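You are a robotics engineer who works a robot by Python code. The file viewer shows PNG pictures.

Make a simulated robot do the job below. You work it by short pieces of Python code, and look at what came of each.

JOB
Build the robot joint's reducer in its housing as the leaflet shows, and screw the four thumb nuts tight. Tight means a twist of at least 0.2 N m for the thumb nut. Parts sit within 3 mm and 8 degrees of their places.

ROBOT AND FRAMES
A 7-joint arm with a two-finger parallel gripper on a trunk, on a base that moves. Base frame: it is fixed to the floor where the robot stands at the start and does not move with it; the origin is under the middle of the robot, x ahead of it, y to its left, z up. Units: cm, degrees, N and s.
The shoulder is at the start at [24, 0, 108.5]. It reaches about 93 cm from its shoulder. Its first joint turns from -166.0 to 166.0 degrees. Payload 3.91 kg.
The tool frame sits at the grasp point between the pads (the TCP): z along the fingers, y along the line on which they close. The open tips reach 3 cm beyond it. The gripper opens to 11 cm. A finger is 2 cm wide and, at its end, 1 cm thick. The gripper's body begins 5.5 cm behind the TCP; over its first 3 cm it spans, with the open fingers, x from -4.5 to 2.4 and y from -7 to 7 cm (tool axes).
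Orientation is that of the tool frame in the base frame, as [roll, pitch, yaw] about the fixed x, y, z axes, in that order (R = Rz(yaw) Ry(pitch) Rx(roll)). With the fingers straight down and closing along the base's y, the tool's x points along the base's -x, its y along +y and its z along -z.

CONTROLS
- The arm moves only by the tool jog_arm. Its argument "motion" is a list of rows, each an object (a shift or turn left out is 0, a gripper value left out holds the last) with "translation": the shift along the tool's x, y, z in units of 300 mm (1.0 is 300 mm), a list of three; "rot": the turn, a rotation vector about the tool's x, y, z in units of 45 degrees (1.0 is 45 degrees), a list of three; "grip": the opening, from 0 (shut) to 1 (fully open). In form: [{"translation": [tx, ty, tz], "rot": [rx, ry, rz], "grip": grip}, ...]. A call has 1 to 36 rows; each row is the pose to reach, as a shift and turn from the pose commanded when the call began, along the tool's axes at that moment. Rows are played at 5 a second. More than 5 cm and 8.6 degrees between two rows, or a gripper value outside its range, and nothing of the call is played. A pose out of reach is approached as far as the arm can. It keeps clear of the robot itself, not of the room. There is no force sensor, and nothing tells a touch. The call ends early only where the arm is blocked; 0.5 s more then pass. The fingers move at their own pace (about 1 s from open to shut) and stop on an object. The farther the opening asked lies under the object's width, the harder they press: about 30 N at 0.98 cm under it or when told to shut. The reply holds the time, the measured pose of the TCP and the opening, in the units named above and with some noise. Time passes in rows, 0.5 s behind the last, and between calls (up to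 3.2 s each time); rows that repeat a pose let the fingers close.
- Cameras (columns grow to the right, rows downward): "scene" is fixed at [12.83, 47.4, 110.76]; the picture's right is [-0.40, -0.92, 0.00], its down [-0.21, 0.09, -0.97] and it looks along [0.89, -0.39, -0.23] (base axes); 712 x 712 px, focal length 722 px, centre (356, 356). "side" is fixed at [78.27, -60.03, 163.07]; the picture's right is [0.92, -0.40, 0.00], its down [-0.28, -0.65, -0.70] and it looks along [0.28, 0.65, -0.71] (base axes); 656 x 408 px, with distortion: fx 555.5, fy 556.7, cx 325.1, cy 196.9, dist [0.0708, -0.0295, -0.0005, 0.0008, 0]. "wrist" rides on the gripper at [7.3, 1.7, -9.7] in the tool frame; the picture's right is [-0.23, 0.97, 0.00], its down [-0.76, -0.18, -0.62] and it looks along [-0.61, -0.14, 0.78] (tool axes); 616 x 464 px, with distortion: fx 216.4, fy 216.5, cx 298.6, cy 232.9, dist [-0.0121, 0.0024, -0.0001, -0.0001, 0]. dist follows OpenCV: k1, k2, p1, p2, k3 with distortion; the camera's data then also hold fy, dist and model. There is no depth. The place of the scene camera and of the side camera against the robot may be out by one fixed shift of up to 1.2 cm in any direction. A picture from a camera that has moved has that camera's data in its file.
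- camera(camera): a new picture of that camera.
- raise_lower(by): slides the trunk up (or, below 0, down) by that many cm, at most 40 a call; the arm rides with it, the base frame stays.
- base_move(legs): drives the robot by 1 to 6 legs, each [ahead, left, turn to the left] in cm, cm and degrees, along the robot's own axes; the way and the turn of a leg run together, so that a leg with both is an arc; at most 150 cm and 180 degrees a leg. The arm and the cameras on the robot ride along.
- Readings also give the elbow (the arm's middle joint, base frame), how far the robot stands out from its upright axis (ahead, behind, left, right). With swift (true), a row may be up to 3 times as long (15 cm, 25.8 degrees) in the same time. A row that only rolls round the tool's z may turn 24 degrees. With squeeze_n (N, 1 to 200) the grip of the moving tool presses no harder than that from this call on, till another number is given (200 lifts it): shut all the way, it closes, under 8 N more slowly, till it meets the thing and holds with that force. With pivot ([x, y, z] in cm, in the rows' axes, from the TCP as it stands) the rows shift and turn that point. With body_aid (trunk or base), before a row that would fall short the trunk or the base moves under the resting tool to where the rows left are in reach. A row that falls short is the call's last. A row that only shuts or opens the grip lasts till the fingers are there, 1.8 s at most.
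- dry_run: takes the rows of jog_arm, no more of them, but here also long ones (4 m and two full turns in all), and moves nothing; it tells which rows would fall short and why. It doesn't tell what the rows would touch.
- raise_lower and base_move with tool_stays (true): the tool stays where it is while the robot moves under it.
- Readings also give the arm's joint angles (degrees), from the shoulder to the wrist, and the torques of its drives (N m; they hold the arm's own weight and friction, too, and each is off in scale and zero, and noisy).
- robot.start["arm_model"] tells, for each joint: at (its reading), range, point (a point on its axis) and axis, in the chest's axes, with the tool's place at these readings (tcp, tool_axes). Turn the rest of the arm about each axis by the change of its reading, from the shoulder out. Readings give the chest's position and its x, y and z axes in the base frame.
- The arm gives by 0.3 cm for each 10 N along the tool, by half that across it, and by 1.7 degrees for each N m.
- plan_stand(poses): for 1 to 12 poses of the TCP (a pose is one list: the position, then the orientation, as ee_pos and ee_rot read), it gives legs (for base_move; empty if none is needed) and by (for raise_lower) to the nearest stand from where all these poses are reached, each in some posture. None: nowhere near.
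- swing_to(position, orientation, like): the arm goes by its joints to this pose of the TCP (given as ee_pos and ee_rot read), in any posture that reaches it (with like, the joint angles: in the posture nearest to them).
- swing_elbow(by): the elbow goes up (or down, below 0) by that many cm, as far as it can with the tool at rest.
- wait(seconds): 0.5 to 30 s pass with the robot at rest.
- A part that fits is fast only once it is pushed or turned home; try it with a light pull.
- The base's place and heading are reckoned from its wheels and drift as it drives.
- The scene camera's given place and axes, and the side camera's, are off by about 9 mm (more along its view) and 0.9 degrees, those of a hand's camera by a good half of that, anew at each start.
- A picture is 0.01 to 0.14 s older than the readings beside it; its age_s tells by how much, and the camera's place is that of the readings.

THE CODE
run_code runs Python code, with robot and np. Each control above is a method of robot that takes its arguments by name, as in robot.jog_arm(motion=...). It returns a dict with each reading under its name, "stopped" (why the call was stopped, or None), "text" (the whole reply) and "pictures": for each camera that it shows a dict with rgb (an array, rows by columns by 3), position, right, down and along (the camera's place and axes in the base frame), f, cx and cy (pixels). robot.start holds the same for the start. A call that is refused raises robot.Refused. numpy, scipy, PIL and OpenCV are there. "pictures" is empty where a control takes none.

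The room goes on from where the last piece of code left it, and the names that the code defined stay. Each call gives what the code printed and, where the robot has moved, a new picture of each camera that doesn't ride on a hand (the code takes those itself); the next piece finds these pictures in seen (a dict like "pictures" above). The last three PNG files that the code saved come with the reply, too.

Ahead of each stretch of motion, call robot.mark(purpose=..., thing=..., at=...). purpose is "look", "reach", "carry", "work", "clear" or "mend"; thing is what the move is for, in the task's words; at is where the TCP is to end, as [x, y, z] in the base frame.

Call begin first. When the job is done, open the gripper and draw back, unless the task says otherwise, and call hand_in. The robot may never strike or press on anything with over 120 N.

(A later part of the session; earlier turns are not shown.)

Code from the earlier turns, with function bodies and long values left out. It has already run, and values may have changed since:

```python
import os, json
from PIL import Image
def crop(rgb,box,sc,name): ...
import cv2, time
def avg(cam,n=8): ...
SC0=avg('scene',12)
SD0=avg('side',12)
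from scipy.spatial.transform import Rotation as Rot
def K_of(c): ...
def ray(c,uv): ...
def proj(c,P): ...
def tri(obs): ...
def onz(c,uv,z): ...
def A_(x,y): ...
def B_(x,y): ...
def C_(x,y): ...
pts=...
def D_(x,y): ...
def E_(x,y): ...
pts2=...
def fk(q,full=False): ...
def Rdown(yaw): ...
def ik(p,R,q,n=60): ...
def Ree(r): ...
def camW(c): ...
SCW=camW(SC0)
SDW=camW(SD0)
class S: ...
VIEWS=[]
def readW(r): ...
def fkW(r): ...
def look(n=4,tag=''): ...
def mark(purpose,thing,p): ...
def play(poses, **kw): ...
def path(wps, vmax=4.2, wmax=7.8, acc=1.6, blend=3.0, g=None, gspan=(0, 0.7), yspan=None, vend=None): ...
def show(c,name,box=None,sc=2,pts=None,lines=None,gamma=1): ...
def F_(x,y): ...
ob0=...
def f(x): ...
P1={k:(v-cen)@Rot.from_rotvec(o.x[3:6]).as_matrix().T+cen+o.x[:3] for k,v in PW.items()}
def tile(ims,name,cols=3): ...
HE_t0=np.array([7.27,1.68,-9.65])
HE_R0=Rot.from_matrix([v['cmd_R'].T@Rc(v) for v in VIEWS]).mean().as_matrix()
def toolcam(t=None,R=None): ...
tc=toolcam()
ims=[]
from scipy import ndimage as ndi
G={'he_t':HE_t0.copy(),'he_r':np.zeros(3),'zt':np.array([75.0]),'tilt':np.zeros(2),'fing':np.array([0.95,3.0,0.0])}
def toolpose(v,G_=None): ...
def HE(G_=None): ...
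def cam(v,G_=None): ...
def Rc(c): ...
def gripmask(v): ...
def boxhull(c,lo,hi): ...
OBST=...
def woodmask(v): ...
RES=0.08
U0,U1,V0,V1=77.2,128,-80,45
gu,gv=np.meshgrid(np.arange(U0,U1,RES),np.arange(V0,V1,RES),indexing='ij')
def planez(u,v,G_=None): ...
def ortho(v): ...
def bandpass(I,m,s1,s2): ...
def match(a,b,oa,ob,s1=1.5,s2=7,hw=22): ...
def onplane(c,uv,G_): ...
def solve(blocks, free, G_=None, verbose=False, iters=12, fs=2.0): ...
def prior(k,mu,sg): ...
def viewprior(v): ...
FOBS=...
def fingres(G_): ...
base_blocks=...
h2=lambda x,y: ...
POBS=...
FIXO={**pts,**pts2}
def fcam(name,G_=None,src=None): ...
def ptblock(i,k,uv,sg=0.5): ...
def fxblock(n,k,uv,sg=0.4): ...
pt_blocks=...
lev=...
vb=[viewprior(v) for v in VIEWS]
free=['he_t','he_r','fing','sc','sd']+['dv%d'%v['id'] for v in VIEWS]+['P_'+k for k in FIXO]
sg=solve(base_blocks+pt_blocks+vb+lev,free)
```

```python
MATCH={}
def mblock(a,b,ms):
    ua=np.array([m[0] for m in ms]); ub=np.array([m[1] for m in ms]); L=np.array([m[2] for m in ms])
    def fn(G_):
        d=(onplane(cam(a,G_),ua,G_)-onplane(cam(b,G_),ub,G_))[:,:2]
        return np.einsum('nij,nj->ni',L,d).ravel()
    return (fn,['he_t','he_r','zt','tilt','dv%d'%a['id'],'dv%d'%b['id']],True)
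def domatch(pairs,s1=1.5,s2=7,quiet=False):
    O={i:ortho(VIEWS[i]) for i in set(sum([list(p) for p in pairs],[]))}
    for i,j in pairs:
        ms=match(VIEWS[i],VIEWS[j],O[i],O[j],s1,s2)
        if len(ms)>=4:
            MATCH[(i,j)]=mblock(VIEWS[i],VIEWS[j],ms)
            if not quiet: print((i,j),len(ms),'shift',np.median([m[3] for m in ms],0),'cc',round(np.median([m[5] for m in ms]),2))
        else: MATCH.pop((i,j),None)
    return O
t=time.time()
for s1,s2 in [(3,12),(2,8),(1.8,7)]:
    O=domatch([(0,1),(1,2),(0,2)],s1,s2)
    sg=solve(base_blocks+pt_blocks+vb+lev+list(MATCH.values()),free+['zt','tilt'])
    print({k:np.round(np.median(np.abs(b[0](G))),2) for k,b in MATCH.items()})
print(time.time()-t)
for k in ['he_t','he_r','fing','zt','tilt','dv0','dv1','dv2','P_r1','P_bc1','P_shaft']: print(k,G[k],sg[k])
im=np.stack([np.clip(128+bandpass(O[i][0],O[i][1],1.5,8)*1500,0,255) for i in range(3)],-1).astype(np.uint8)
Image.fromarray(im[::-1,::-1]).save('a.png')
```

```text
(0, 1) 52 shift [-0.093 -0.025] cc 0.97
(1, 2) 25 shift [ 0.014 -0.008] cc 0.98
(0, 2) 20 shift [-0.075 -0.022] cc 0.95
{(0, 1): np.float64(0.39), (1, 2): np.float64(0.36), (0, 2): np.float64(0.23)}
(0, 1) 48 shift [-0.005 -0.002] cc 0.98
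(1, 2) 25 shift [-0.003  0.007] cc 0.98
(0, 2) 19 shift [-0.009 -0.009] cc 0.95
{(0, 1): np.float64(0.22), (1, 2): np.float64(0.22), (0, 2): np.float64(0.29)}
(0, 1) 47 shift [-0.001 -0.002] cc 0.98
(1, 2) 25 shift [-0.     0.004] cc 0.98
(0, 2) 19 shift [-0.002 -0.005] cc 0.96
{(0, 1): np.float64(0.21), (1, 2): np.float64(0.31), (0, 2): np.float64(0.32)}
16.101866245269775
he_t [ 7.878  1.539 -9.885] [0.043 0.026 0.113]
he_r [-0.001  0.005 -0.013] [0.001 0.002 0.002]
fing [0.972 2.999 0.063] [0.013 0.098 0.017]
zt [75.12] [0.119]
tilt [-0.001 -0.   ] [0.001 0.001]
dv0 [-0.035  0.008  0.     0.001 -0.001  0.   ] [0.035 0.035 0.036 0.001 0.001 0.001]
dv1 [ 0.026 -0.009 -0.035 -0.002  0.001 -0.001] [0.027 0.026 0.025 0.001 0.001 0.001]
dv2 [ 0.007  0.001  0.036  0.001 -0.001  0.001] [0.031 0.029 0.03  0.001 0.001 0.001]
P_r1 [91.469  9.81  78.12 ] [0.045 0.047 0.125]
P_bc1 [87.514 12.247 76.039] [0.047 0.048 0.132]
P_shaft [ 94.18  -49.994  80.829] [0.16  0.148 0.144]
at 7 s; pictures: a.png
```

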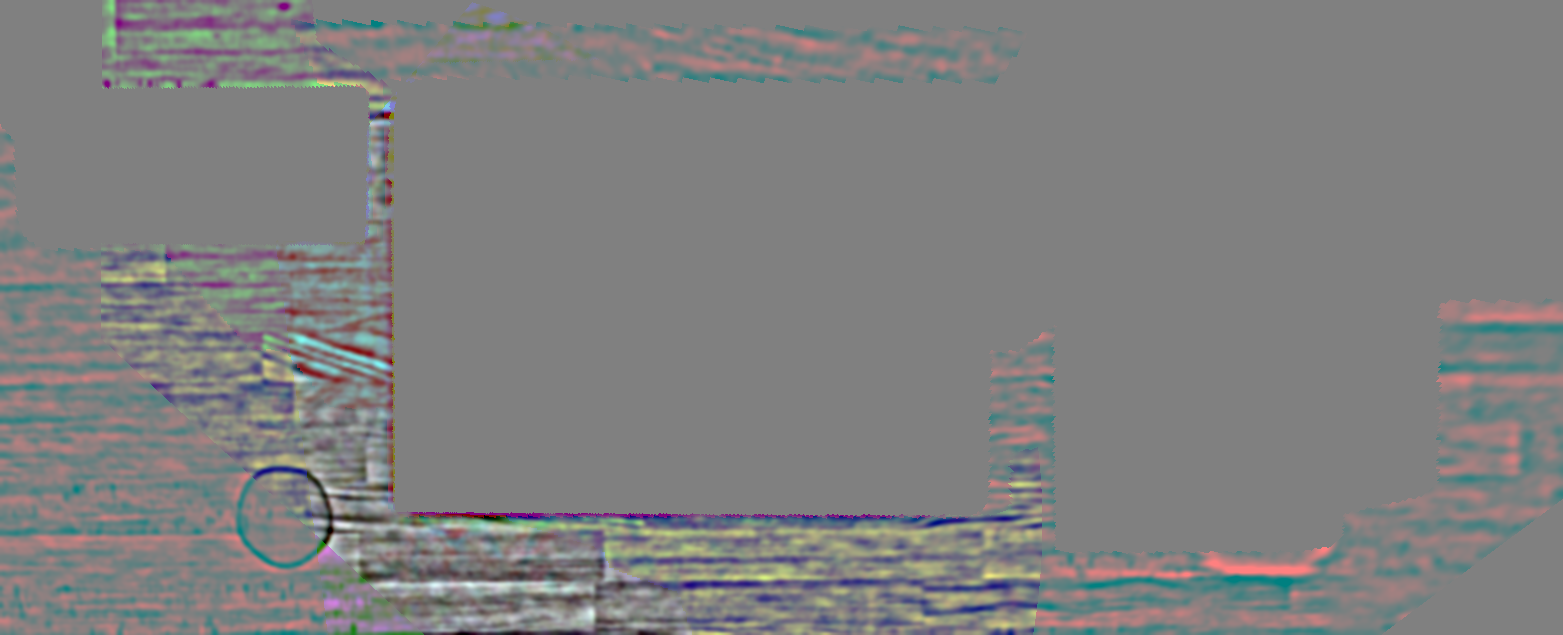

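```python
def edgesearch(img,uv,nrm,rng=2.5,pol=None,minc=6):
    ts=np.arange(-rng-1.5,rng+1.5001,0.25)
    XY=(uv[:,None,:]+ts[None,:,None]*nrm[:,None,:]).astype(np.float32)
    tg=np.c_[-nrm[:,1],nrm[:,0]].astype(np.float32)
    pr=sum(cv2.remap(img,XY+o*tg[:,None,:],None,cv2.INTER_CUBIC) for o in (-.5,0,.5))/3
    if pr.ndim==2: pr=pr[...,None]
    d=ndi.gaussian_filter1d(pr,1.6,axis=1,order=1)*4
    m=np.linalg.norm(d,axis=2) if pol is None else np.maximum(0,d@np.array(pol,float))
    off=np.zeros(len(uv)); stg=np.zeros(len(uv))
    for i in range(len(uv)):
        mm=m[i]; ok=[j for j in range(1,len(ts)-1) if abs(ts[j])<=rng and mm[j]>=mm[j-1] and mm[j]>mm[j+1]]
        if not ok: continue
        j=max(ok,key=lambda j:mm[j]*np.exp(-.5*(ts[j]/rng)**2))
        den=mm[j-1]-2*mm[j]+mm[j+1]
        off[i]=ts[j]+(.25*.5*(mm[j-1]-mm[j+1])/den if den<0 else 0); stg[i]=mm[j]
    return off,stg,stg>minc
def circ(c,r,a):
    a=np.array(a,float); return np.c_[c[0]+r*np.cos(a),c[1]+r*np.sin(a),np.full(len(a),c[2])], np.c_[-np.sin(a),np.cos(a),0*a]
def silh(cp,c,r,zs):
    # the two silhouette lines of an upright cylinder seen from cp
    d=cp[:2]-np.array(c[:2]); a0=np.arctan2(d[1],d[0]); da=np.arccos(min(1,r/np.linalg.norm(d))); P=[];T=[]
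    for sg_ in (1,-1):
        a=a0+sg_*da
        for z in zs: P.append([c[0]+r*np.cos(a),c[1]+r*np.sin(a),z]); T.append([0,0,sg_])
    return np.array(P),np.array(T,float)
def azim(cp,c): return np.arctan2(cp[1]-c[1],cp[0]-c[0])
def cat(*ms): return np.concatenate([m[0] for m in ms]),np.concatenate([m[1] for m in ms])
def eblock(getcam,model,deps,img,mask=None,rng=2.0,pol=None,sg=0.3,minc=6,keep=None):
    c=getcam(G); P,T=model(G,c['position']); uv=proj(c,P); t=proj(c,P+1e-3*T)-uv; t/=np.linalg.norm(t,axis=1,keepdims=True)+1e-12
    n=np.c_[t[:,1],-t[:,0]]
    off,stg,ok=edgesearch(img,uv,n,rng,pol,minc); H_,W_=img.shape[:2]
    ok&=(uv[:,0]>3)&(uv[:,0]<W_-4)&(uv[:,1]>3)&(uv[:,1]<H_-4)&(((P-c['position'])@Rc(c))[:,2]>1)
    if mask is not None: ok&=mask[np.clip(np.round(uv[:,1]).astype(int),0,H_-1),np.clip(np.round(uv[:,0]).astype(int),0,W_-1)]==0
    if keep is not None: ok&=keep(P,uv)
    m=(uv+off[:,None]*n)[ok]; n=n[ok]
    def fn(G_):
        c=getcam(G_); return np.sum((proj(c,model(G_,c['position'])[0][ok])-m)*n,1)/sg if len(m) else np.zeros(0)
    fn.pts=m
    return (fn,deps,True)
def veb(v,model,deps,**kw):
    kw.setdefault('mask',gripmask(v))
    return eblock(lambda G_:cam(v,G_),model,deps+['he_t','he_r','dv%d'%v['id']],v['img'],**kw)
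def feb(n,src,model,deps,**kw): return eblock(lambda G_:fcam(n,G_),model,deps+[n],src['rgb'].astype(np.float32),**kw)
G['zb']=np.array([76.03]); G['rol']=np.array([0.75,0.42,2.05])   # R, r(top, with chamfer), h
def rollermodel(k,zk='zb'):
    def m(G_,cp):
        R,r,h=G_['rol']; x,y=G_[k][:2]; z=G_[zk][0]; a0=azim(cp,(x,y))
        return cat(circ((x,y,z+h),r,np.arange(16)*np.pi/8),circ((x,y,z+h),R,a0+np.linspace(1.7,2*np.pi-1.7,12)),circ((x,y,z),R,a0+np.linspace(-1.1,1.1,8)),silh(cp,(x,y),R,z+h*np.linspace(.15,.85,6)))
    return m
for i in range(1,9): G['r%d'%i]=G['P_r%d'%i][:2].copy()
def rolblocks():
    B=[]
    for i in range(1,9):
        k='r%d'%i; m=rollermodel(k); d=[k,'rol','zb']
        B+=[feb('sc',SC0,m,d,rng=1.5),feb('sd',SD0,m,d,rng=1.2,sg=.5)]
        B+=[veb(v,m,d,rng=1.5,sg=.3 if i<3 and v['id']>0 else .6) for v in VIEWS[:3]]
    return B
for it in range(3):
    RB=rolblocks(); sg=solve(RB,['r%d'%i for i in range(1,9)]+['rol','zb'])
print({k:G[k] for k in sg})
v=VIEWS[2]; b=veb(v,rollermodel('r1'),[]); c=cam(v)
i1=show(c,None,(275,162,315,206),14,pts=b[0].pts,lines=[proj(c,circ((*G['r1'],G['zb'][0]+z),r_,np.linspace(0,6.29,40))[0]) for z,r_ in [(0,G['rol'][0]),(G['rol'][2],G['rol'][0]),(G['rol'][2],G['rol'][1])]])
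c=fcam('sc'); b=feb('sc',SC0,rollermodel('r1'),[])
i2=show(c,None,(118,508,158,552),14,pts=b[0].pts,lines=[proj(c,circ((*G['r1'],G['zb'][0]+z),r_,np.linspace(0,6.29,40))[0]) for z,r_ in [(0,G['rol'][0]),(G['rol'][2],G['rol'][0]),(G['rol'][2],G['rol'][1])]])
tile([i1,i2],'a.png',2)
```

```text
{'r1': array([91.488,  9.804]), 'r2': array([91.542,  0.809]), 'r3': array([97.531, -3.588]), 'r4': array([103.71 ,  -5.399]), 'r5': array([102.888,  -8.406]), 'r6': array([107.028, -16.705]), 'r7': array([103.658, -17.444]), 'r8': array([100.944, -28.674]), 'rol': array([0.76 , 0.399, 1.93 ]), 'zb': array([76.155])}
at 7 s; pictures: a.png
```

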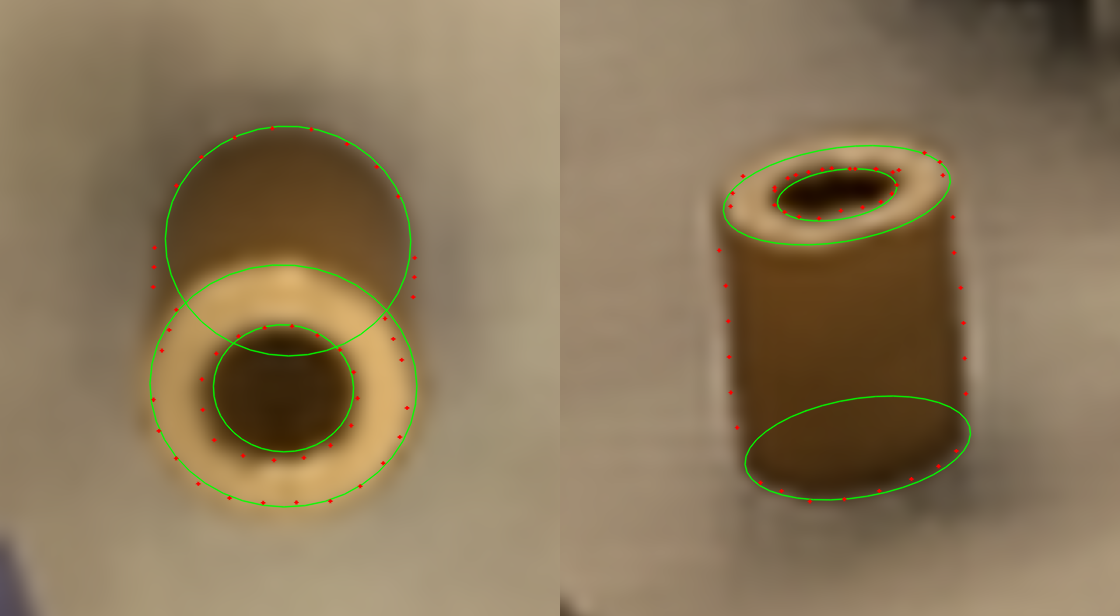

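```python
def grip(g,n=1,**kw): return play([(S.p.copy(),S.yaw,g)]*n,**kw)
tgt=np.r_[G['r1'],79.85]
mark('reach','first roller',tgt)
rows=path([(tgt+[0,0,2.2],-70),(tgt,-70)],vmax=2.5,acc=1.0,blend=1.0,g=2.8)
play(rows+[(tgt,-70,0)],squeeze_n=12)
c=look(4,'r1 held'); show(c,'a.png',(220,140,400,290),6)
```

```text
t 9.3 cmd [91.488  9.804 79.85 ] -70.0 ee-cmd [-0.121  0.058 -0.14 ] fk-cmd [-0.075 -0.058 -0.113] drot [ 0.03 -0.09 -0.1 ] open 1.53 q [5.6, 93.0, -104.7, 101.3, -90.1, 74.9, -14.5] stop None
at 9 s; pictures: scene, side, a.png
```

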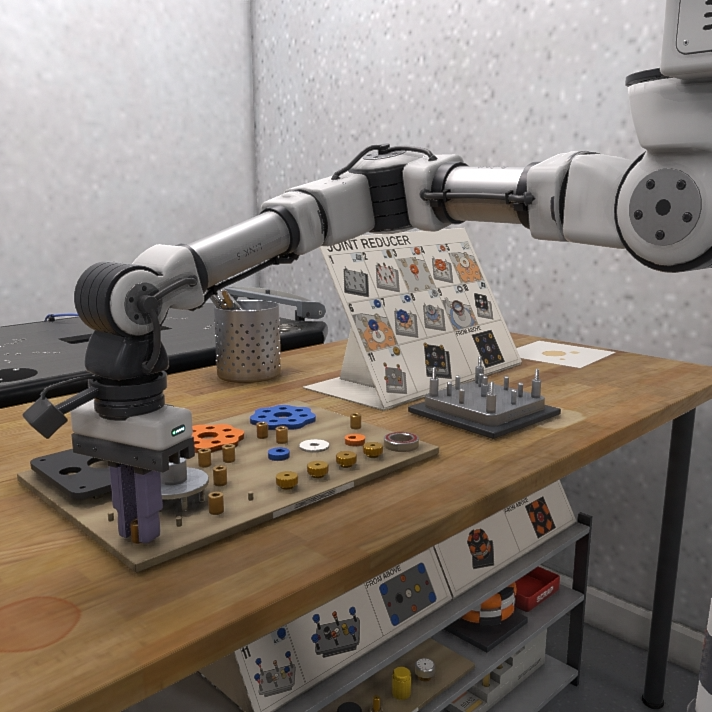

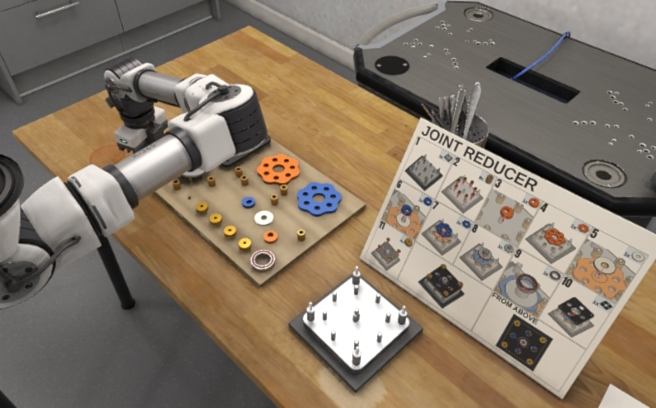

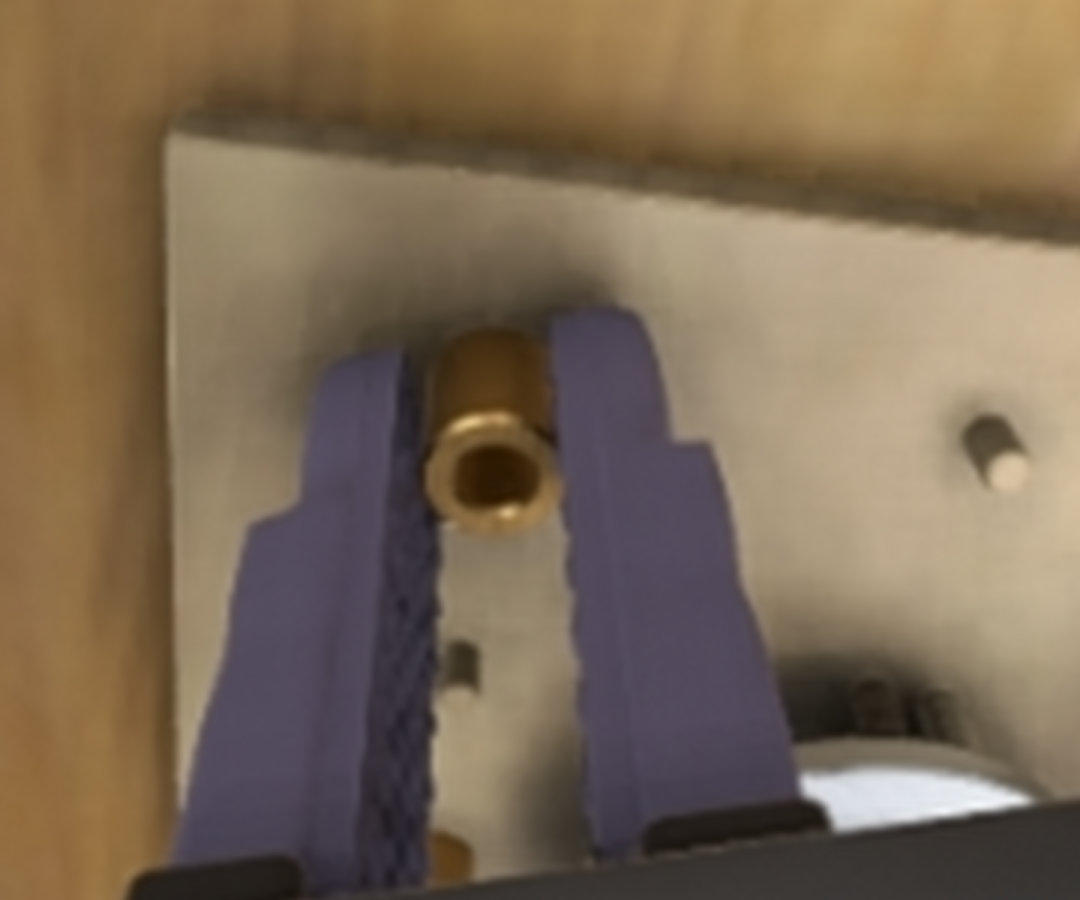

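```python
mark('carry','first roller',[90.2,-53.9,81.6])
play(path([(S.p+[0,0,9],-70),(np.array([91,-50,91.]),-98)],blend=6))
c=look(6,'housing high'); show(cam(c),'a.png',(180,60,440,290),5,pts=proj(cam(c),np.array([G['P_'+k] for k in pts2])))
show(c,'w.png')
```

```text
t 13.5 cmd [ 91. -50.  91.] -98.0 ee-cmd [ 0.006  0.125 -0.35 ] fk-cmd [-0.205 -0.005 -0.324] drot [0.  0.  0.2] open 0.0 q [93.0, 101.7, -93.0, 116.6, -80.8, 82.3, -59.5] stop None
at 14 s; pictures: scene, side, a.png, w.png
```

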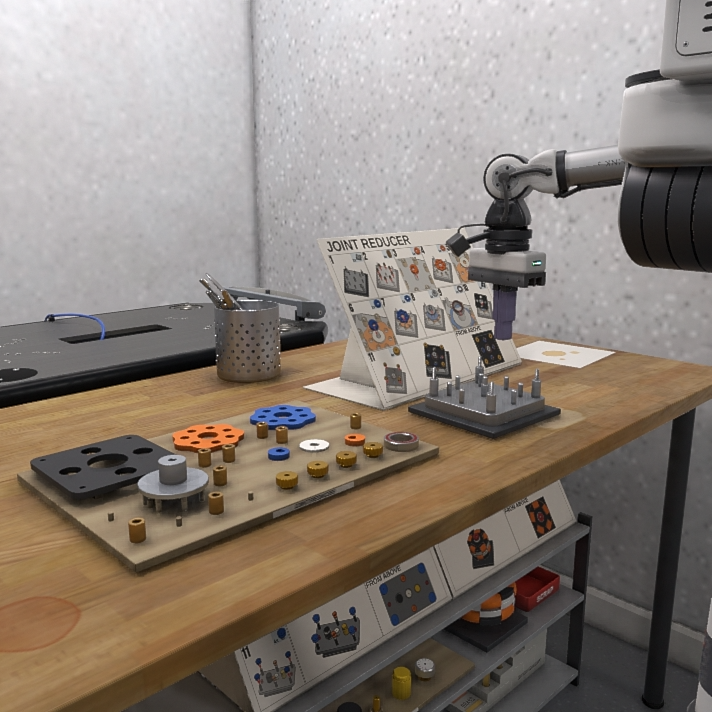

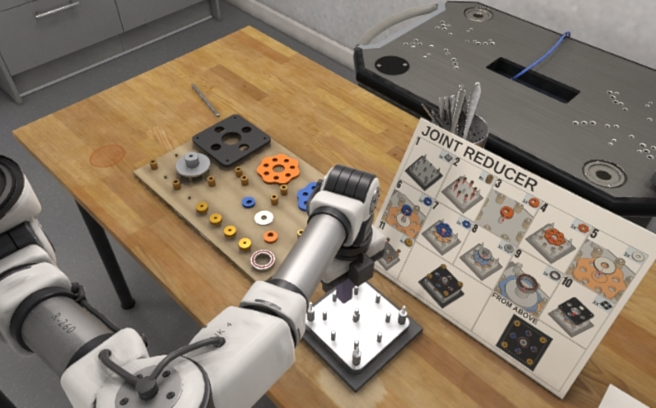

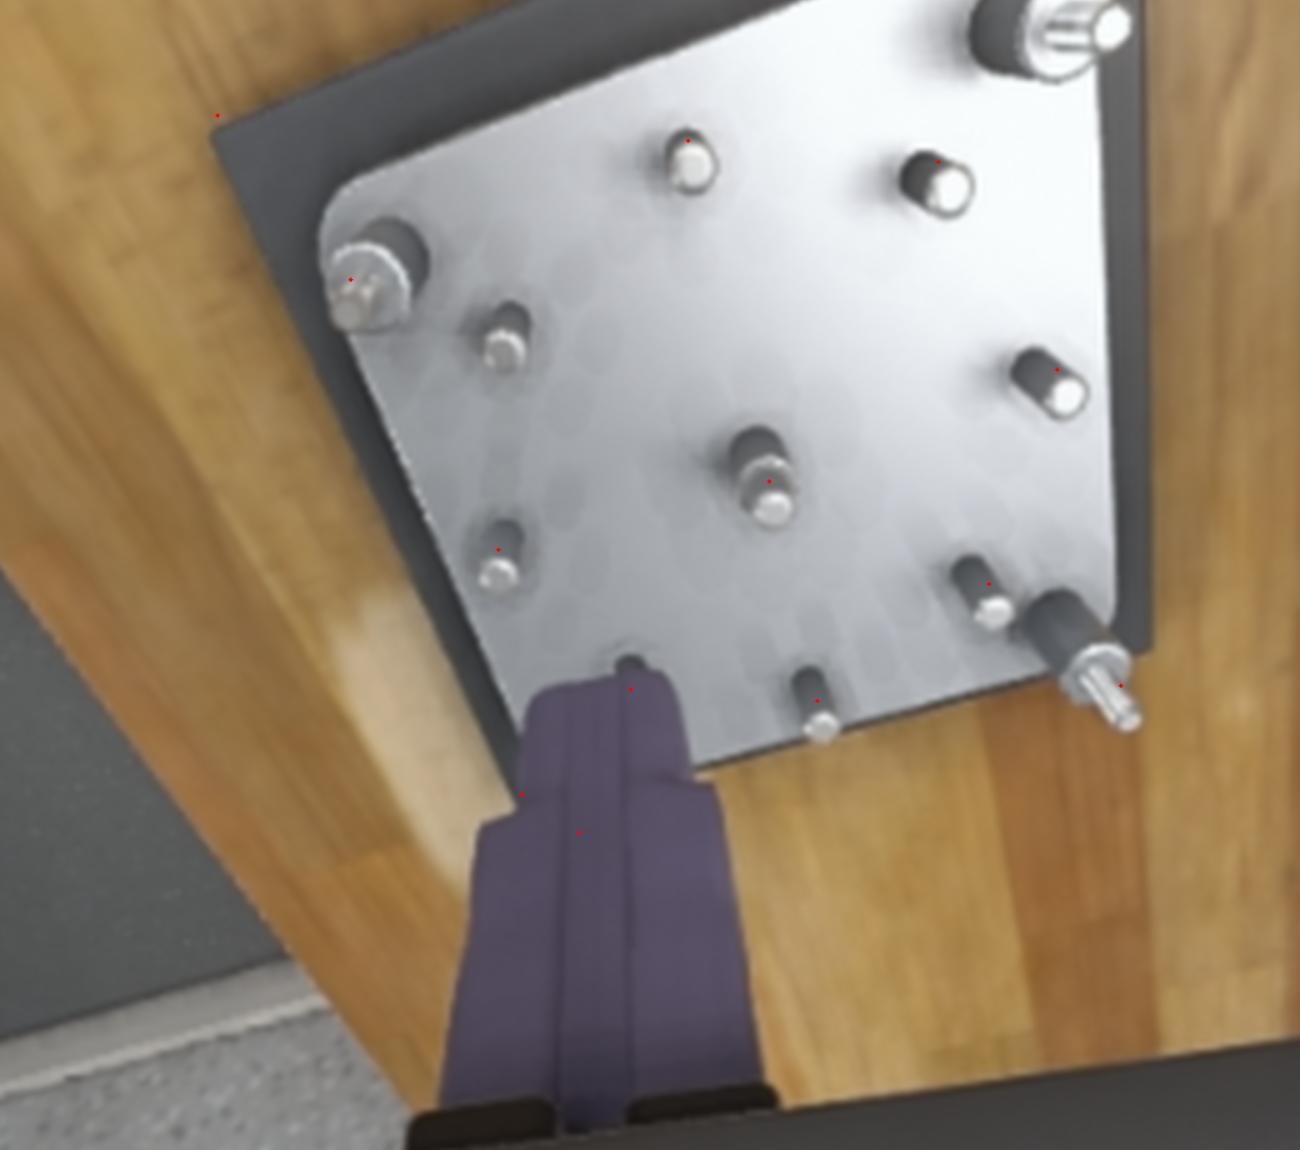

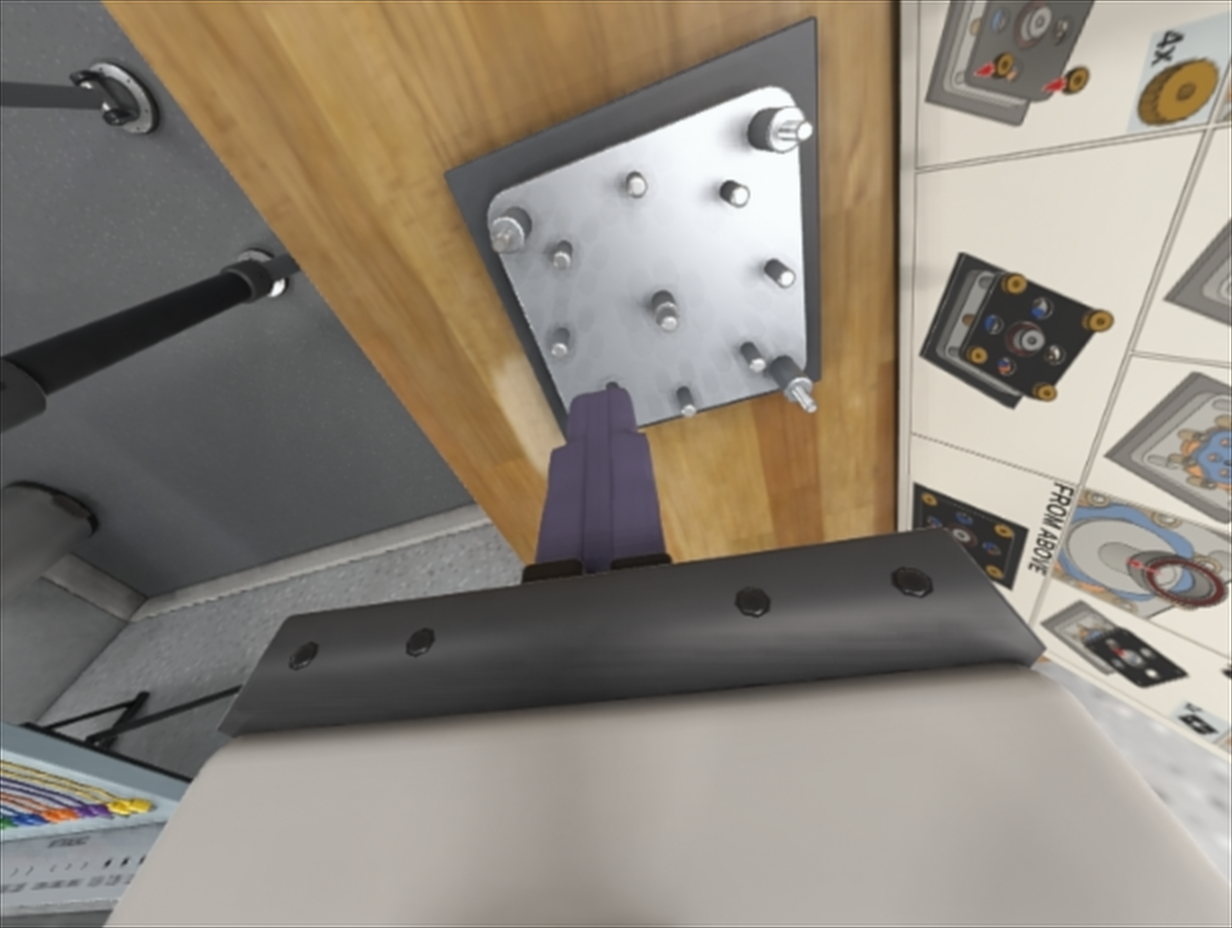

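```python
SC1=avg('scene',6); SD1=avg('side',4)
fs=sorted(f for f in os.listdir('pics') if f.endswith('scene.png')); print(fs[-12:])
old=[dict(rgb=np.array(Image.open('pics/'+f).convert('RGB'))) for f in fs[-9:-7]]
tile([show(x,None,(105,495,175,560),8) for x in [SC0,old[1],SC1]]+[show(x,None,(135,145,205,210),8) for x in [SD0,SD1]],'a.png',3)
for l in S.log: print(l[3]['time_s'],l[3]['joint torques'],l[3]['chest position'],l[3]['trunk travel left (down, up)'],l[3]['robot x, y, heading'])
print(S.last['text'])
```

```text
['032_scene.png', '039_scene.png', '051_scene.png', '057_scene.png', '063_scene.png', '071_scene.png', '072_scene.png', '073_scene.png', '074_scene.png', '075_scene.png', '076_scene.png', '077_scene.png']
4.9 [0.16, 19.05, 9.63, 0.43, -0.11, 0.1, -0.03] [50.95, -7.02, 108.56] [-60.0, 8.2] [38.19, -12.21, 21.4]
7.1 [-0.15, 19.47, 9.49, 1.18, 0.01, 0.21, 0.05] [50.95, -7.02, 108.56] [-60.0, 8.2] [38.19, -12.21, 21.4]
9.3 [-0.22, 19.02, 9.34, 1.51, 0.03, 0.19, 0.02] [50.95, -7.02, 108.56] [-60.0, 8.2] [38.19, -12.21, 21.4]
13.5 [-0.07, 17.05, 9.25, 0.99, -0.1, 0.24, 0.06] [50.92, -7.01, 108.42] [-60.0, 8.2] [38.19, -12.21, 21.4]
time_s: 13.5
ee_pos: [102.93, -13.23, 90.65]
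ee_rot: [-180.0, 0.0, 103.6]
opening: 0.0
joint angles: [93.0, 101.7, -93.0, 116.6, -80.8, 82.3, -59.5]
joint torques: [-0.07, 17.05, 9.25, 0.99, -0.1, 0.24, 0.06]
elbow: [74.96, -35.87, 115.9]
joints allow a turn about the tool's z of: [160.0, -110.0]
trunk travel left (down, up): [-60.0, 8.2]
robot x, y, heading: [38.19, -12.21, 21.4]
stands out: [65.9, 34.0, 34.0, 42.3]
chest position: [50.92, -7.01, 108.42]
chest axes: [[0.9311, 0.3648, 0.0], [-0.3648, 0.9311, 0.0], [0.0, 0.0, 1.0]]
at 14 s; pictures: a.png
```

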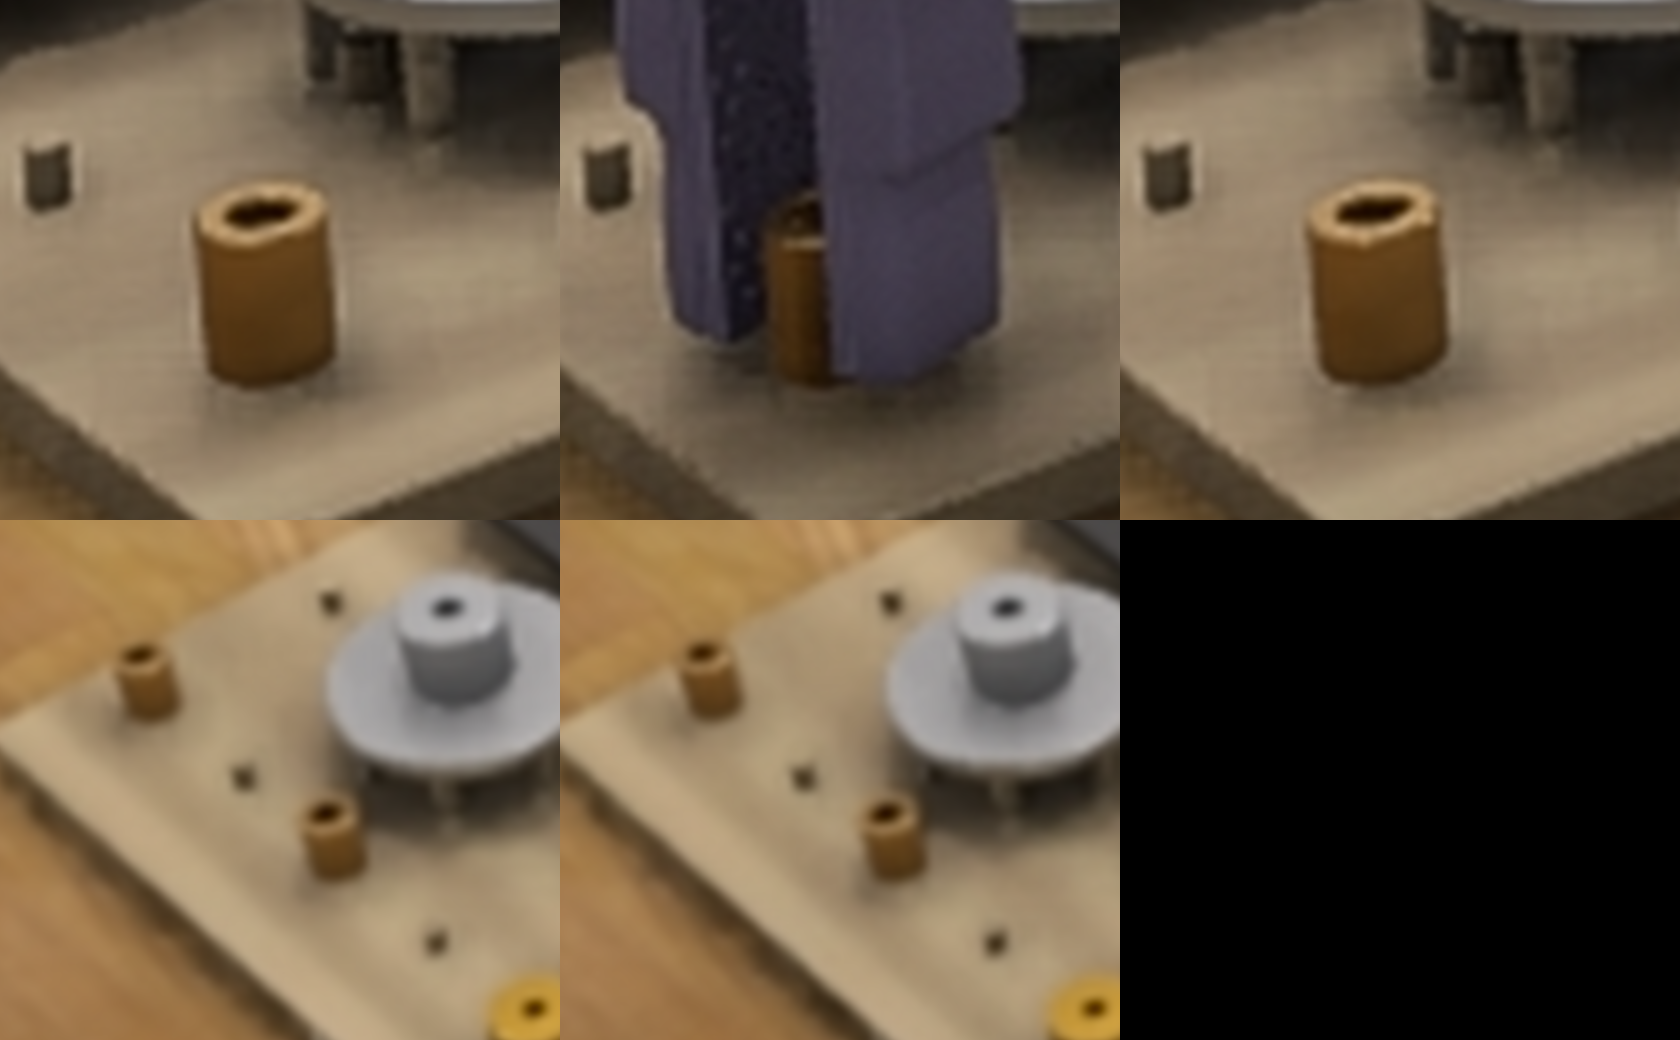

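```python
HE_rep=np.mean([v['cmd_R'].T@(v['position']-v['cmd_p']) for v in VIEWS[:3]],0)
def reptcp(v):
    R=Rc(v)@HE_R0.T; return v['position']-R@HE_rep, R
for v in VIEWS:
    p,R=reptcp(v); pf,Rf=fkW(v['r']); pe,Re=readW(v['r'])
    print(v['id'],'cam',p-v['cmd_p'],np.degrees(Rot.from_matrix(R@v['cmd_R'].T).as_rotvec()),'fk',pf-v['cmd_p'],np.degrees(Rot.from_matrix(Rf@v['cmd_R'].T).as_rotvec()),'ee',pe-v['cmd_p'])
def viewprior(v):
    k='dv%d'%v['id']; p,R=reptcp(v); pf,Rf=fkW(v['r']); pe,Re=readW(v['r'])
    mu=np.r_[.45*p+.4*pf+.15*pe-v['cmd_p'],(Rot.from_matrix(R@v['cmd_R'].T).as_rotvec()+Rot.from_matrix(Re@v['cmd_R'].T).as_rotvec())/2]
    G.setdefault(k,mu.copy()); return prior(k,mu,[.05]*3+[np.radians(.07)]*3)
vb=[viewprior(v) for v in VIEWS]
free=['he_t','he_r','fing','sc','sd','zt','tilt']+['dv%d'%v['id'] for v in VIEWS]+['P_'+k for k in FIXO]
for s1,s2 in [(3,12),(1.8,7)]:
    domatch([(0,4),(2,3),(1,3),(0,3)],s1,s2)
    sg=solve(base_blocks+pt_blocks+vb+lev+list(MATCH.values()),free)
for k in ['he_t','he_r','fing','zt','tilt','dv0','dv1','dv2','dv3','dv4','P_r1','P_bc1','P_shaft']: print(k,G[k],sg[k])
v=VIEWS[3]; G['r1h']=G['r1'].copy(); G['rol']=np.array([.79,.42,2.0]); G['zb']=np.array([76.08])
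for it in range(3):
    b=veb(v,rollermodel('r1h'),['r1h'],mask=None,rng=2); solve([b],['r1h'])
p,R=toolpose(v); print('held',G['r1h'],'in tool',R.T@(np.r_[G['r1h'],76.08]-p))
c=cam(v); tc=toolcam(*HE())
show(c,'a.png',(270,180,340,240),14,pts=b[0].pts,lines=[proj(c,circ((*G['r1h'],G['zb'][0]+z),r_,np.linspace(0,6.29,40))[0]) for z,r_ in [(0,G['rol'][0]),(G['rol'][2],G['rol'][0]),(G['rol'][2],G['rol'][1])]]+[proj(tc,[[.97,y,0],[.97,y,3],[-.97,y,3],[-.97,y,0]]) for y in (-.83,.83)])
```

```text
0 cam [ 0.074 -0.007  0.026] [-0.037 -0.015  0.055] fk [-0.078 -0.083  0.032] [ 0.01   0.081 -0.027] ee [0.022 0.002 0.01 ]
1 cam [-0.002  0.024 -0.046] [-0.05   0.048 -0.044] fk [ 0.036  0.03  -0.058] [-0.019 -0.087 -0.027] ee [ 0.137 -0.066 -0.129]
2 cam [-0.033  0.052  0.02 ] [ 0.034 -0.099 -0.011] fk [ 0.042 -0.051 -0.043] [ 0.014 -0.211 -0.043] ee [ 0.094 -0.022 -0.07 ]
3 cam [-0.172 -0.116 -0.204] [ 0.067 -0.124 -0.027] fk [-0.075 -0.058 -0.113] [ 0.113 -0.187 -0.163] ee [-0.121  0.058 -0.14 ]
4 cam [-0.274  0.004 -0.203] [0.028 0.155 0.273] fk [-0.205 -0.005 -0.324] [-0.064  0.148  0.15 ] ee [ 0.006  0.125 -0.35 ]
(0, 4) 16 shift [-0.166 -0.494] cc 0.96
(2, 3) 24 shift [0.068 0.007] cc 0.98
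(1, 3) 21 shift [ 0.03  -0.006] cc 0.97
(0, 3) 16 shift [0.076 0.014] cc 0.94
(0, 4) 15 shift [-0.011 -0.021] cc 0.99
(2, 3) 24 shift [ 0.002 -0.003] cc 0.98
(1, 3) 21 shift [ 0.002 -0.007] cc 0.98
(0, 3) 17 shift [ 0.005 -0.01 ] cc 0.95
he_t [ 7.913  1.576 -9.94 ] [0.039 0.018 0.111]
he_r [-0.002  0.003 -0.011] [0.001 0.001 0.001]
fing [0.974 3.005 0.08 ] [0.013 0.098 0.016]
zt [74.993] [0.115]
tilt [-0.001 -0.001] [0.001 0.001]
dv0 [-0.099 -0.018  0.093  0.    -0.    -0.001] [0.037 0.035 0.03  0.001 0.001 0.001]
dv1 [ 0.067 -0.029 -0.074 -0.002  0.001 -0.002] [0.028 0.027 0.025 0.001 0.001 0.001]
dv2 [ 0.048 -0.023 -0.046  0.001 -0.002  0.   ] [0.029 0.028 0.025 0.001 0.001 0.001]
dv3 [-0.113 -0.073 -0.172  0.    -0.002 -0.001] [0.03  0.028 0.026 0.001 0.001 0.001]
dv4 [-0.178  0.071 -0.286  0.001  0.001  0.004] [0.047 0.046 0.038 0.001 0.001 0.001]
P_r1 [91.511  9.78  78.011] [0.044 0.048 0.123]
P_bc1 [87.543 12.243 75.913] [0.045 0.047 0.13 ]
P_shaft [ 94.046 -50.432  80.76 ] [0.093 0.121 0.143]
held [91.361  9.701] in tool [-0.022 -0.03   3.598]
at 14 s; pictures: a.png
```

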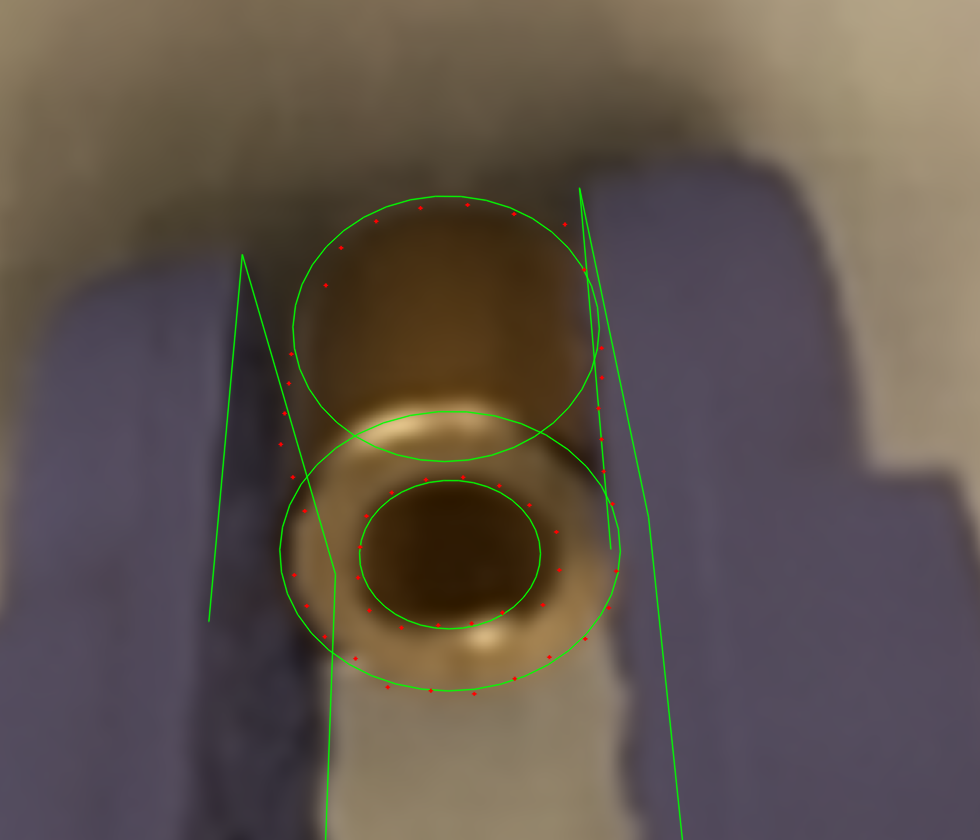

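```python
G['H']=np.array([94.05,-50.43,np.radians(-2.0)])       # centre, heading
G['Hz']=np.array([77.7,75.65])                          # plate top, fixture top
G['pin']=np.array([5.5,0.33,2.1])                       # circle, radius, height
G['post']=np.array([5.6,0.65,2.9,0.25,4.5])             # half side, radius, height, stud r, stud top
G['plate']=np.array([6.7,1.1,8.35])                     # half side, corner r, fixture half side
G['shaft']=np.array([0.45,1.9,0.33,3.1])
def Hxy(x,y,G_=None):
    G_=G if G_ is None else G_
    u,v,a=G_['H']; return np.array([u+x*np.cos(a)-y*np.sin(a),v+x*np.sin(a)+y*np.cos(a)])
def pinxy(i,G_=None):
    G_=G if G_ is None else G_
    a=i*np.pi/4; return Hxy(G_['pin'][0]*np.cos(a),G_['pin'][0]*np.sin(a),G_)
def postxy(i,G_=None):
    G_=G if G_ is None else G_
    h=G_['post'][0]; return Hxy(*[(h,h),(-h,h),(-h,-h),(h,-h)][i],G_)
def cylm(cp,xy,r,z0,z1,top=True,bot=True,ns=5):
    a0=azim(cp,xy); ms=[silh(cp,xy,r,np.linspace(z0+.15*(z1-z0),z1-.2*(z1-z0),ns))]
    if bot: ms.append(circ((*xy,z0),r,a0+np.linspace(-1.1,1.1,5)))
    if top: ms.append(circ((*xy,z1-0.04),r,a0+np.pi+np.linspace(-1.1,1.1,5)))
    return cat(*ms)
def sqm(G_,h,z,sides,ext,n=14):
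    P=[];T=[]
    for sd in sides:
        a=sd*np.pi/2; nx,ny=np.cos(a),np.sin(a)
        for t in np.linspace(-ext,ext,n):
            p=Hxy(h*nx-t*ny,h*ny+t*nx,G_); q=Hxy(h*nx-(t+1)*ny,h*ny+(t+1)*nx,G_); P.append([*p,z]); T.append([*(q-p),0])
    return np.array(P),np.array(T)
def pinsm(idx):
    return lambda G_,cp:cat(*[cylm(cp,pinxy(i,G_),G_['pin'][1],G_['Hz'][0],G_['Hz'][0]+G_['pin'][2]) for i in idx])
def postsm(G_,cp):
    h,r,hh,rs,hs=G_['post']; z=G_['Hz'][0]
    return cat(*[cylm(cp,postxy(i,G_),r,z,z+hh,top=False) for i in range(4)],*[cylm(cp,postxy(i,G_),rs,z+hh,z+hs,bot=False,ns=3) for i in range(4)])
def platem(G_,cp): return sqm(G_,G_['plate'][0],G_['Hz'][0],range(4),5.0)
def fixm(G_,cp): return sqm(G_,G_['plate'][2],G_['Hz'][1],range(4),8.0)
def hlines(c):
    L=[]; A=np.linspace(0,2*np.pi,30); z=G['Hz'][0]
    for i in range(8): L+=[circ((*pinxy(i),zz),G['pin'][1],A)[0] for zz in (z,z+G['pin'][2])]
    for i in range(4): L+=[circ((*postxy(i),z+zz),r,A)[0] for zz,r in [(0,G['post'][1]),(G['post'][2],G['post'][1]),(G['post'][4],G['post'][3])]]
    sh=G['shaft']; L+=[circ((*G['H'][:2],z+zz),r,A)[0] for zz,r in [(0,sh[0]),(sh[1],sh[0]),(sh[3],sh[2])]]
    for sd in range(4): L+=[sqm(G,G['plate'][0],z,[sd],5.6)[0],sqm(G,G['plate'][2],G['Hz'][1],[sd],G['plate'][2])[0]]
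    return [proj(c,l) for l in L]
def G5(x,y): return (180+(x+.5)/5-.5,60+(y+.5)/5-.5)
for k,uv in {'shaft':G5(772,507),'pA':G5(948,188),'pDA':G5(691,165),'pAB':G5(1066,396),'pB':G5(994,610),'pBC':G5(822,724),'pCD':G5(498,574),'stA':G5(1111,26),'stB':G5(1127,718),'stD':G5(346,309),'fxD':G5(211,135),'fxA':h2(817,16)}.items():
    POBS.append((4,k,uv)); pt_blocks.append(ptblock(4,k,uv))
sg=solve(base_blocks+pt_blocks+vb+lev+list(MATCH.values()),free)
for k in pts2: print(k,G['P_'+k])
def hpt(G_):
    z=G_['Hz'][0]; r=[G_['P_'+k]-np.r_[pinxy(i,G_),z+G_['pin'][2]] for k,i in [('pAB',0),('pA',1),('pDA',2),('pCD',4),('pC',5),('pBC',6),('pB',7)]]
    r+=[G_['P_'+k]-np.r_[postxy(i,G_),z+G_['post'][4]] for k,i in [('stA',0),('stD',1),('stC',2),('stB',3)]]
    return np.concatenate(r)/.05
solve([(hpt,['H','pin','post'],False)],['H','pin','post']); print(G['H'],np.degrees(G['H'][2]),G['pin'],G['post'])
c=cam(VIEWS[4]); show(c,'a.png',(210,0,430,230),5,lines=hlines(c))
c=fcam('sc'); show(c,'b.png',(400,345,570,445),7,lines=hlines(c))
```

```text
stA [ 99.79  -44.857  82.371]
stB [ 99.35  -56.077  82.293]
stC [ 88.119 -55.632  82.299]
stD [ 88.548 -44.383  82.294]
shaft [ 93.926 -50.227  80.941]
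pA [ 97.965 -46.469  79.983]
pAB [ 99.458 -50.459  79.99 ]
pB [ 97.682 -54.275  79.957]
pBC [ 93.726 -55.74   79.939]
pC [ 89.905 -53.99   79.964]
pCD [ 88.438 -50.023  79.972]
pDA [ 94.146 -44.725  79.943]
fxA [102.81  -42.185  75.798]
fxD [ 85.86  -41.531  75.771]
fxC [ 85.258 -58.268  75.909]
lf_bl [106.115 -40.539  75.238]
lf_tl [120.953 -39.674 101.383]
lf_br [108.198 -82.321  74.986]
[ 93.944 -50.235  -0.039] -2.2216653993503157 [5.511 0.33  2.264] [5.622 0.65  2.9   0.25  4.614]
at 14 s; pictures: a.png, b.png
```

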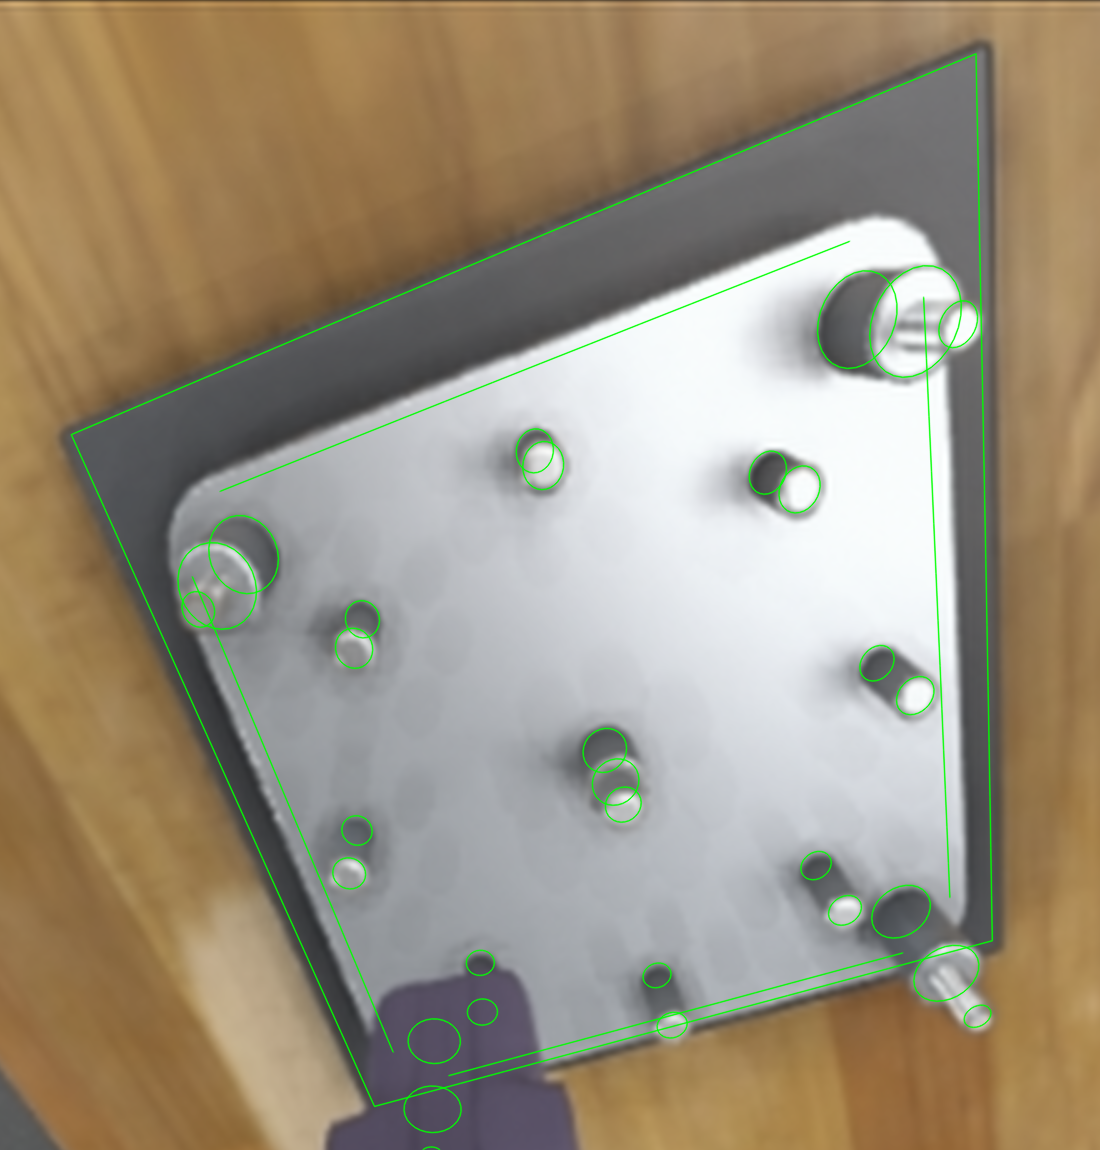

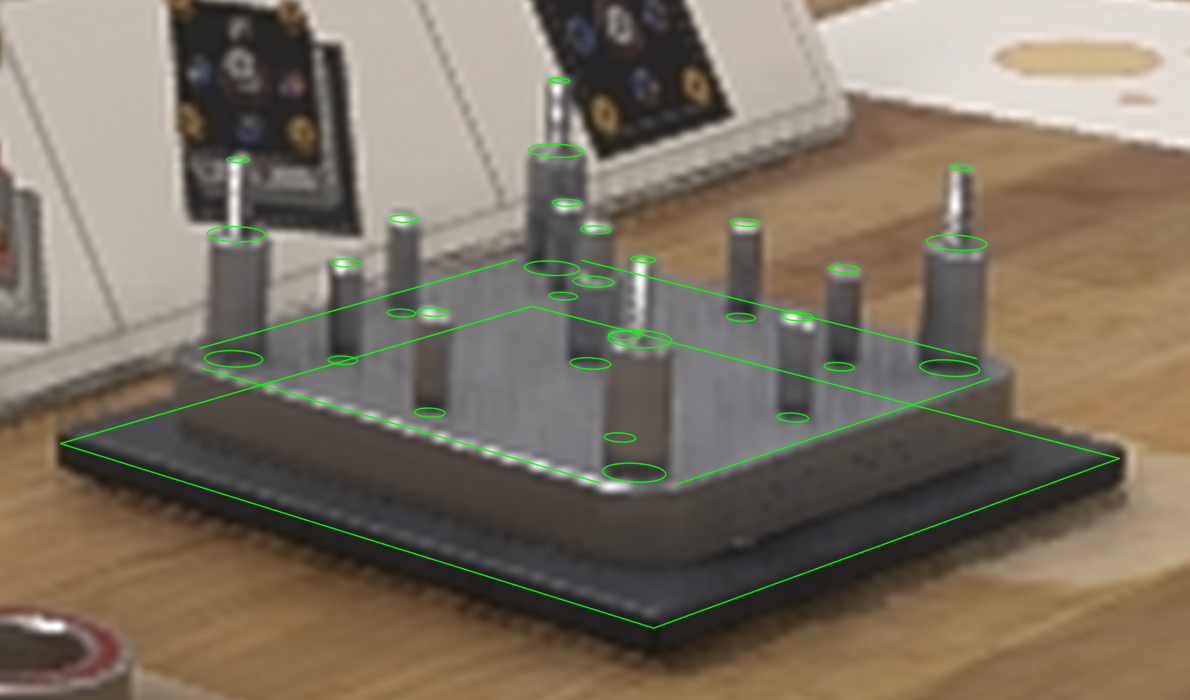

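```python
G['plate']=np.array([7.0,1.2,8.5]); G['Hz']=np.array([77.85,75.8]); G['pin'][1:]=[.35,2.1]; G['post'][1:]=[.7,2.7,.25,4.45]
HP=['H','Hz','pin','post','plate']
def hblocks(v,pins=range(8),rng=1.5,posts=True,mask=None):
    m=gripmask(v) if mask is None else mask
    B=[veb(v,platem,HP,rng=rng,mask=m,sg=.4),veb(v,fixm,HP,rng=rng,mask=m,sg=.4,minc=10,keep=lambda P,uv:fixvis(cam(v),P))]
    if len(pins): B.append(veb(v,pinsm(list(pins)),HP,rng=rng,mask=m,sg=.4))
    if posts: B.append(veb(v,postsm,HP,rng=rng,mask=m,sg=.5))
    return B
def fixvis(c,P):
    cp=c['position']; Q=P+(cp-P)*((G['Hz'][0]-P[:,2])/(cp[2]-P[:,2]))[:,None]
    a=G['H'][2]; d=(Q[:,:2]-G['H'][:2])@np.array([[np.cos(a),-np.sin(a)],[np.sin(a),np.cos(a)]])
    return np.abs(d).max(1)>G['plate'][0]+.3
HB={}
for it in range(3):
    HB[4]=hblocks(VIEWS[4]); HB['sc']=[feb('sc',SC0,pinsm([0,1,2,4,5,6]),HP,rng=1.2,sg=.4),feb('sc',SC0,postsm,HP,rng=1.2,sg=.4)]
    HB[0]=hblocks(VIEWS[0],rng=1.2)
    sg=solve(sum(HB.values(),[])+[prior('plate',[7,1.2,8.5],[1,.01,1])],HP)
print({k:G[k] for k in HP},np.degrees(G['H'][2]))
tgt=np.r_[G['P_r8'][:2],83.6]
mark('reach','roller',[tgt[0],tgt[1],79.8])
play(path([(np.r_[tgt[:2],88.5],-110),(tgt,-110)],blend=5,g=3.2),squeeze_n=25)
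c=look(4,'r8 low'); show(c,'w.png')
```

```text
{'H': array([ 93.935, -50.279,  -0.04 ]), 'Hz': array([77.875, 75.985]), 'pin': array([5.52 , 0.388, 2.123]), 'post': array([  5.639,   0.699, 808.303,   0.25 ,   4.48 ]), 'plate': array([7.005, 1.2  , 8.517])} -2.2758072000820753
t 16.0 cmd [100.865 -28.911  83.6  ] -110.0 ee-cmd [-0.203  0.084  0.14 ] fk-cmd [-0.053  0.117 -0.135] drot [0.35 0.09 0.1 ] open 3.23 q [59.4, 96.7, -101.4, 111.6, -87.6, 76.8, -18.9] stop None
at 16 s; pictures: scene, side, w.png
```

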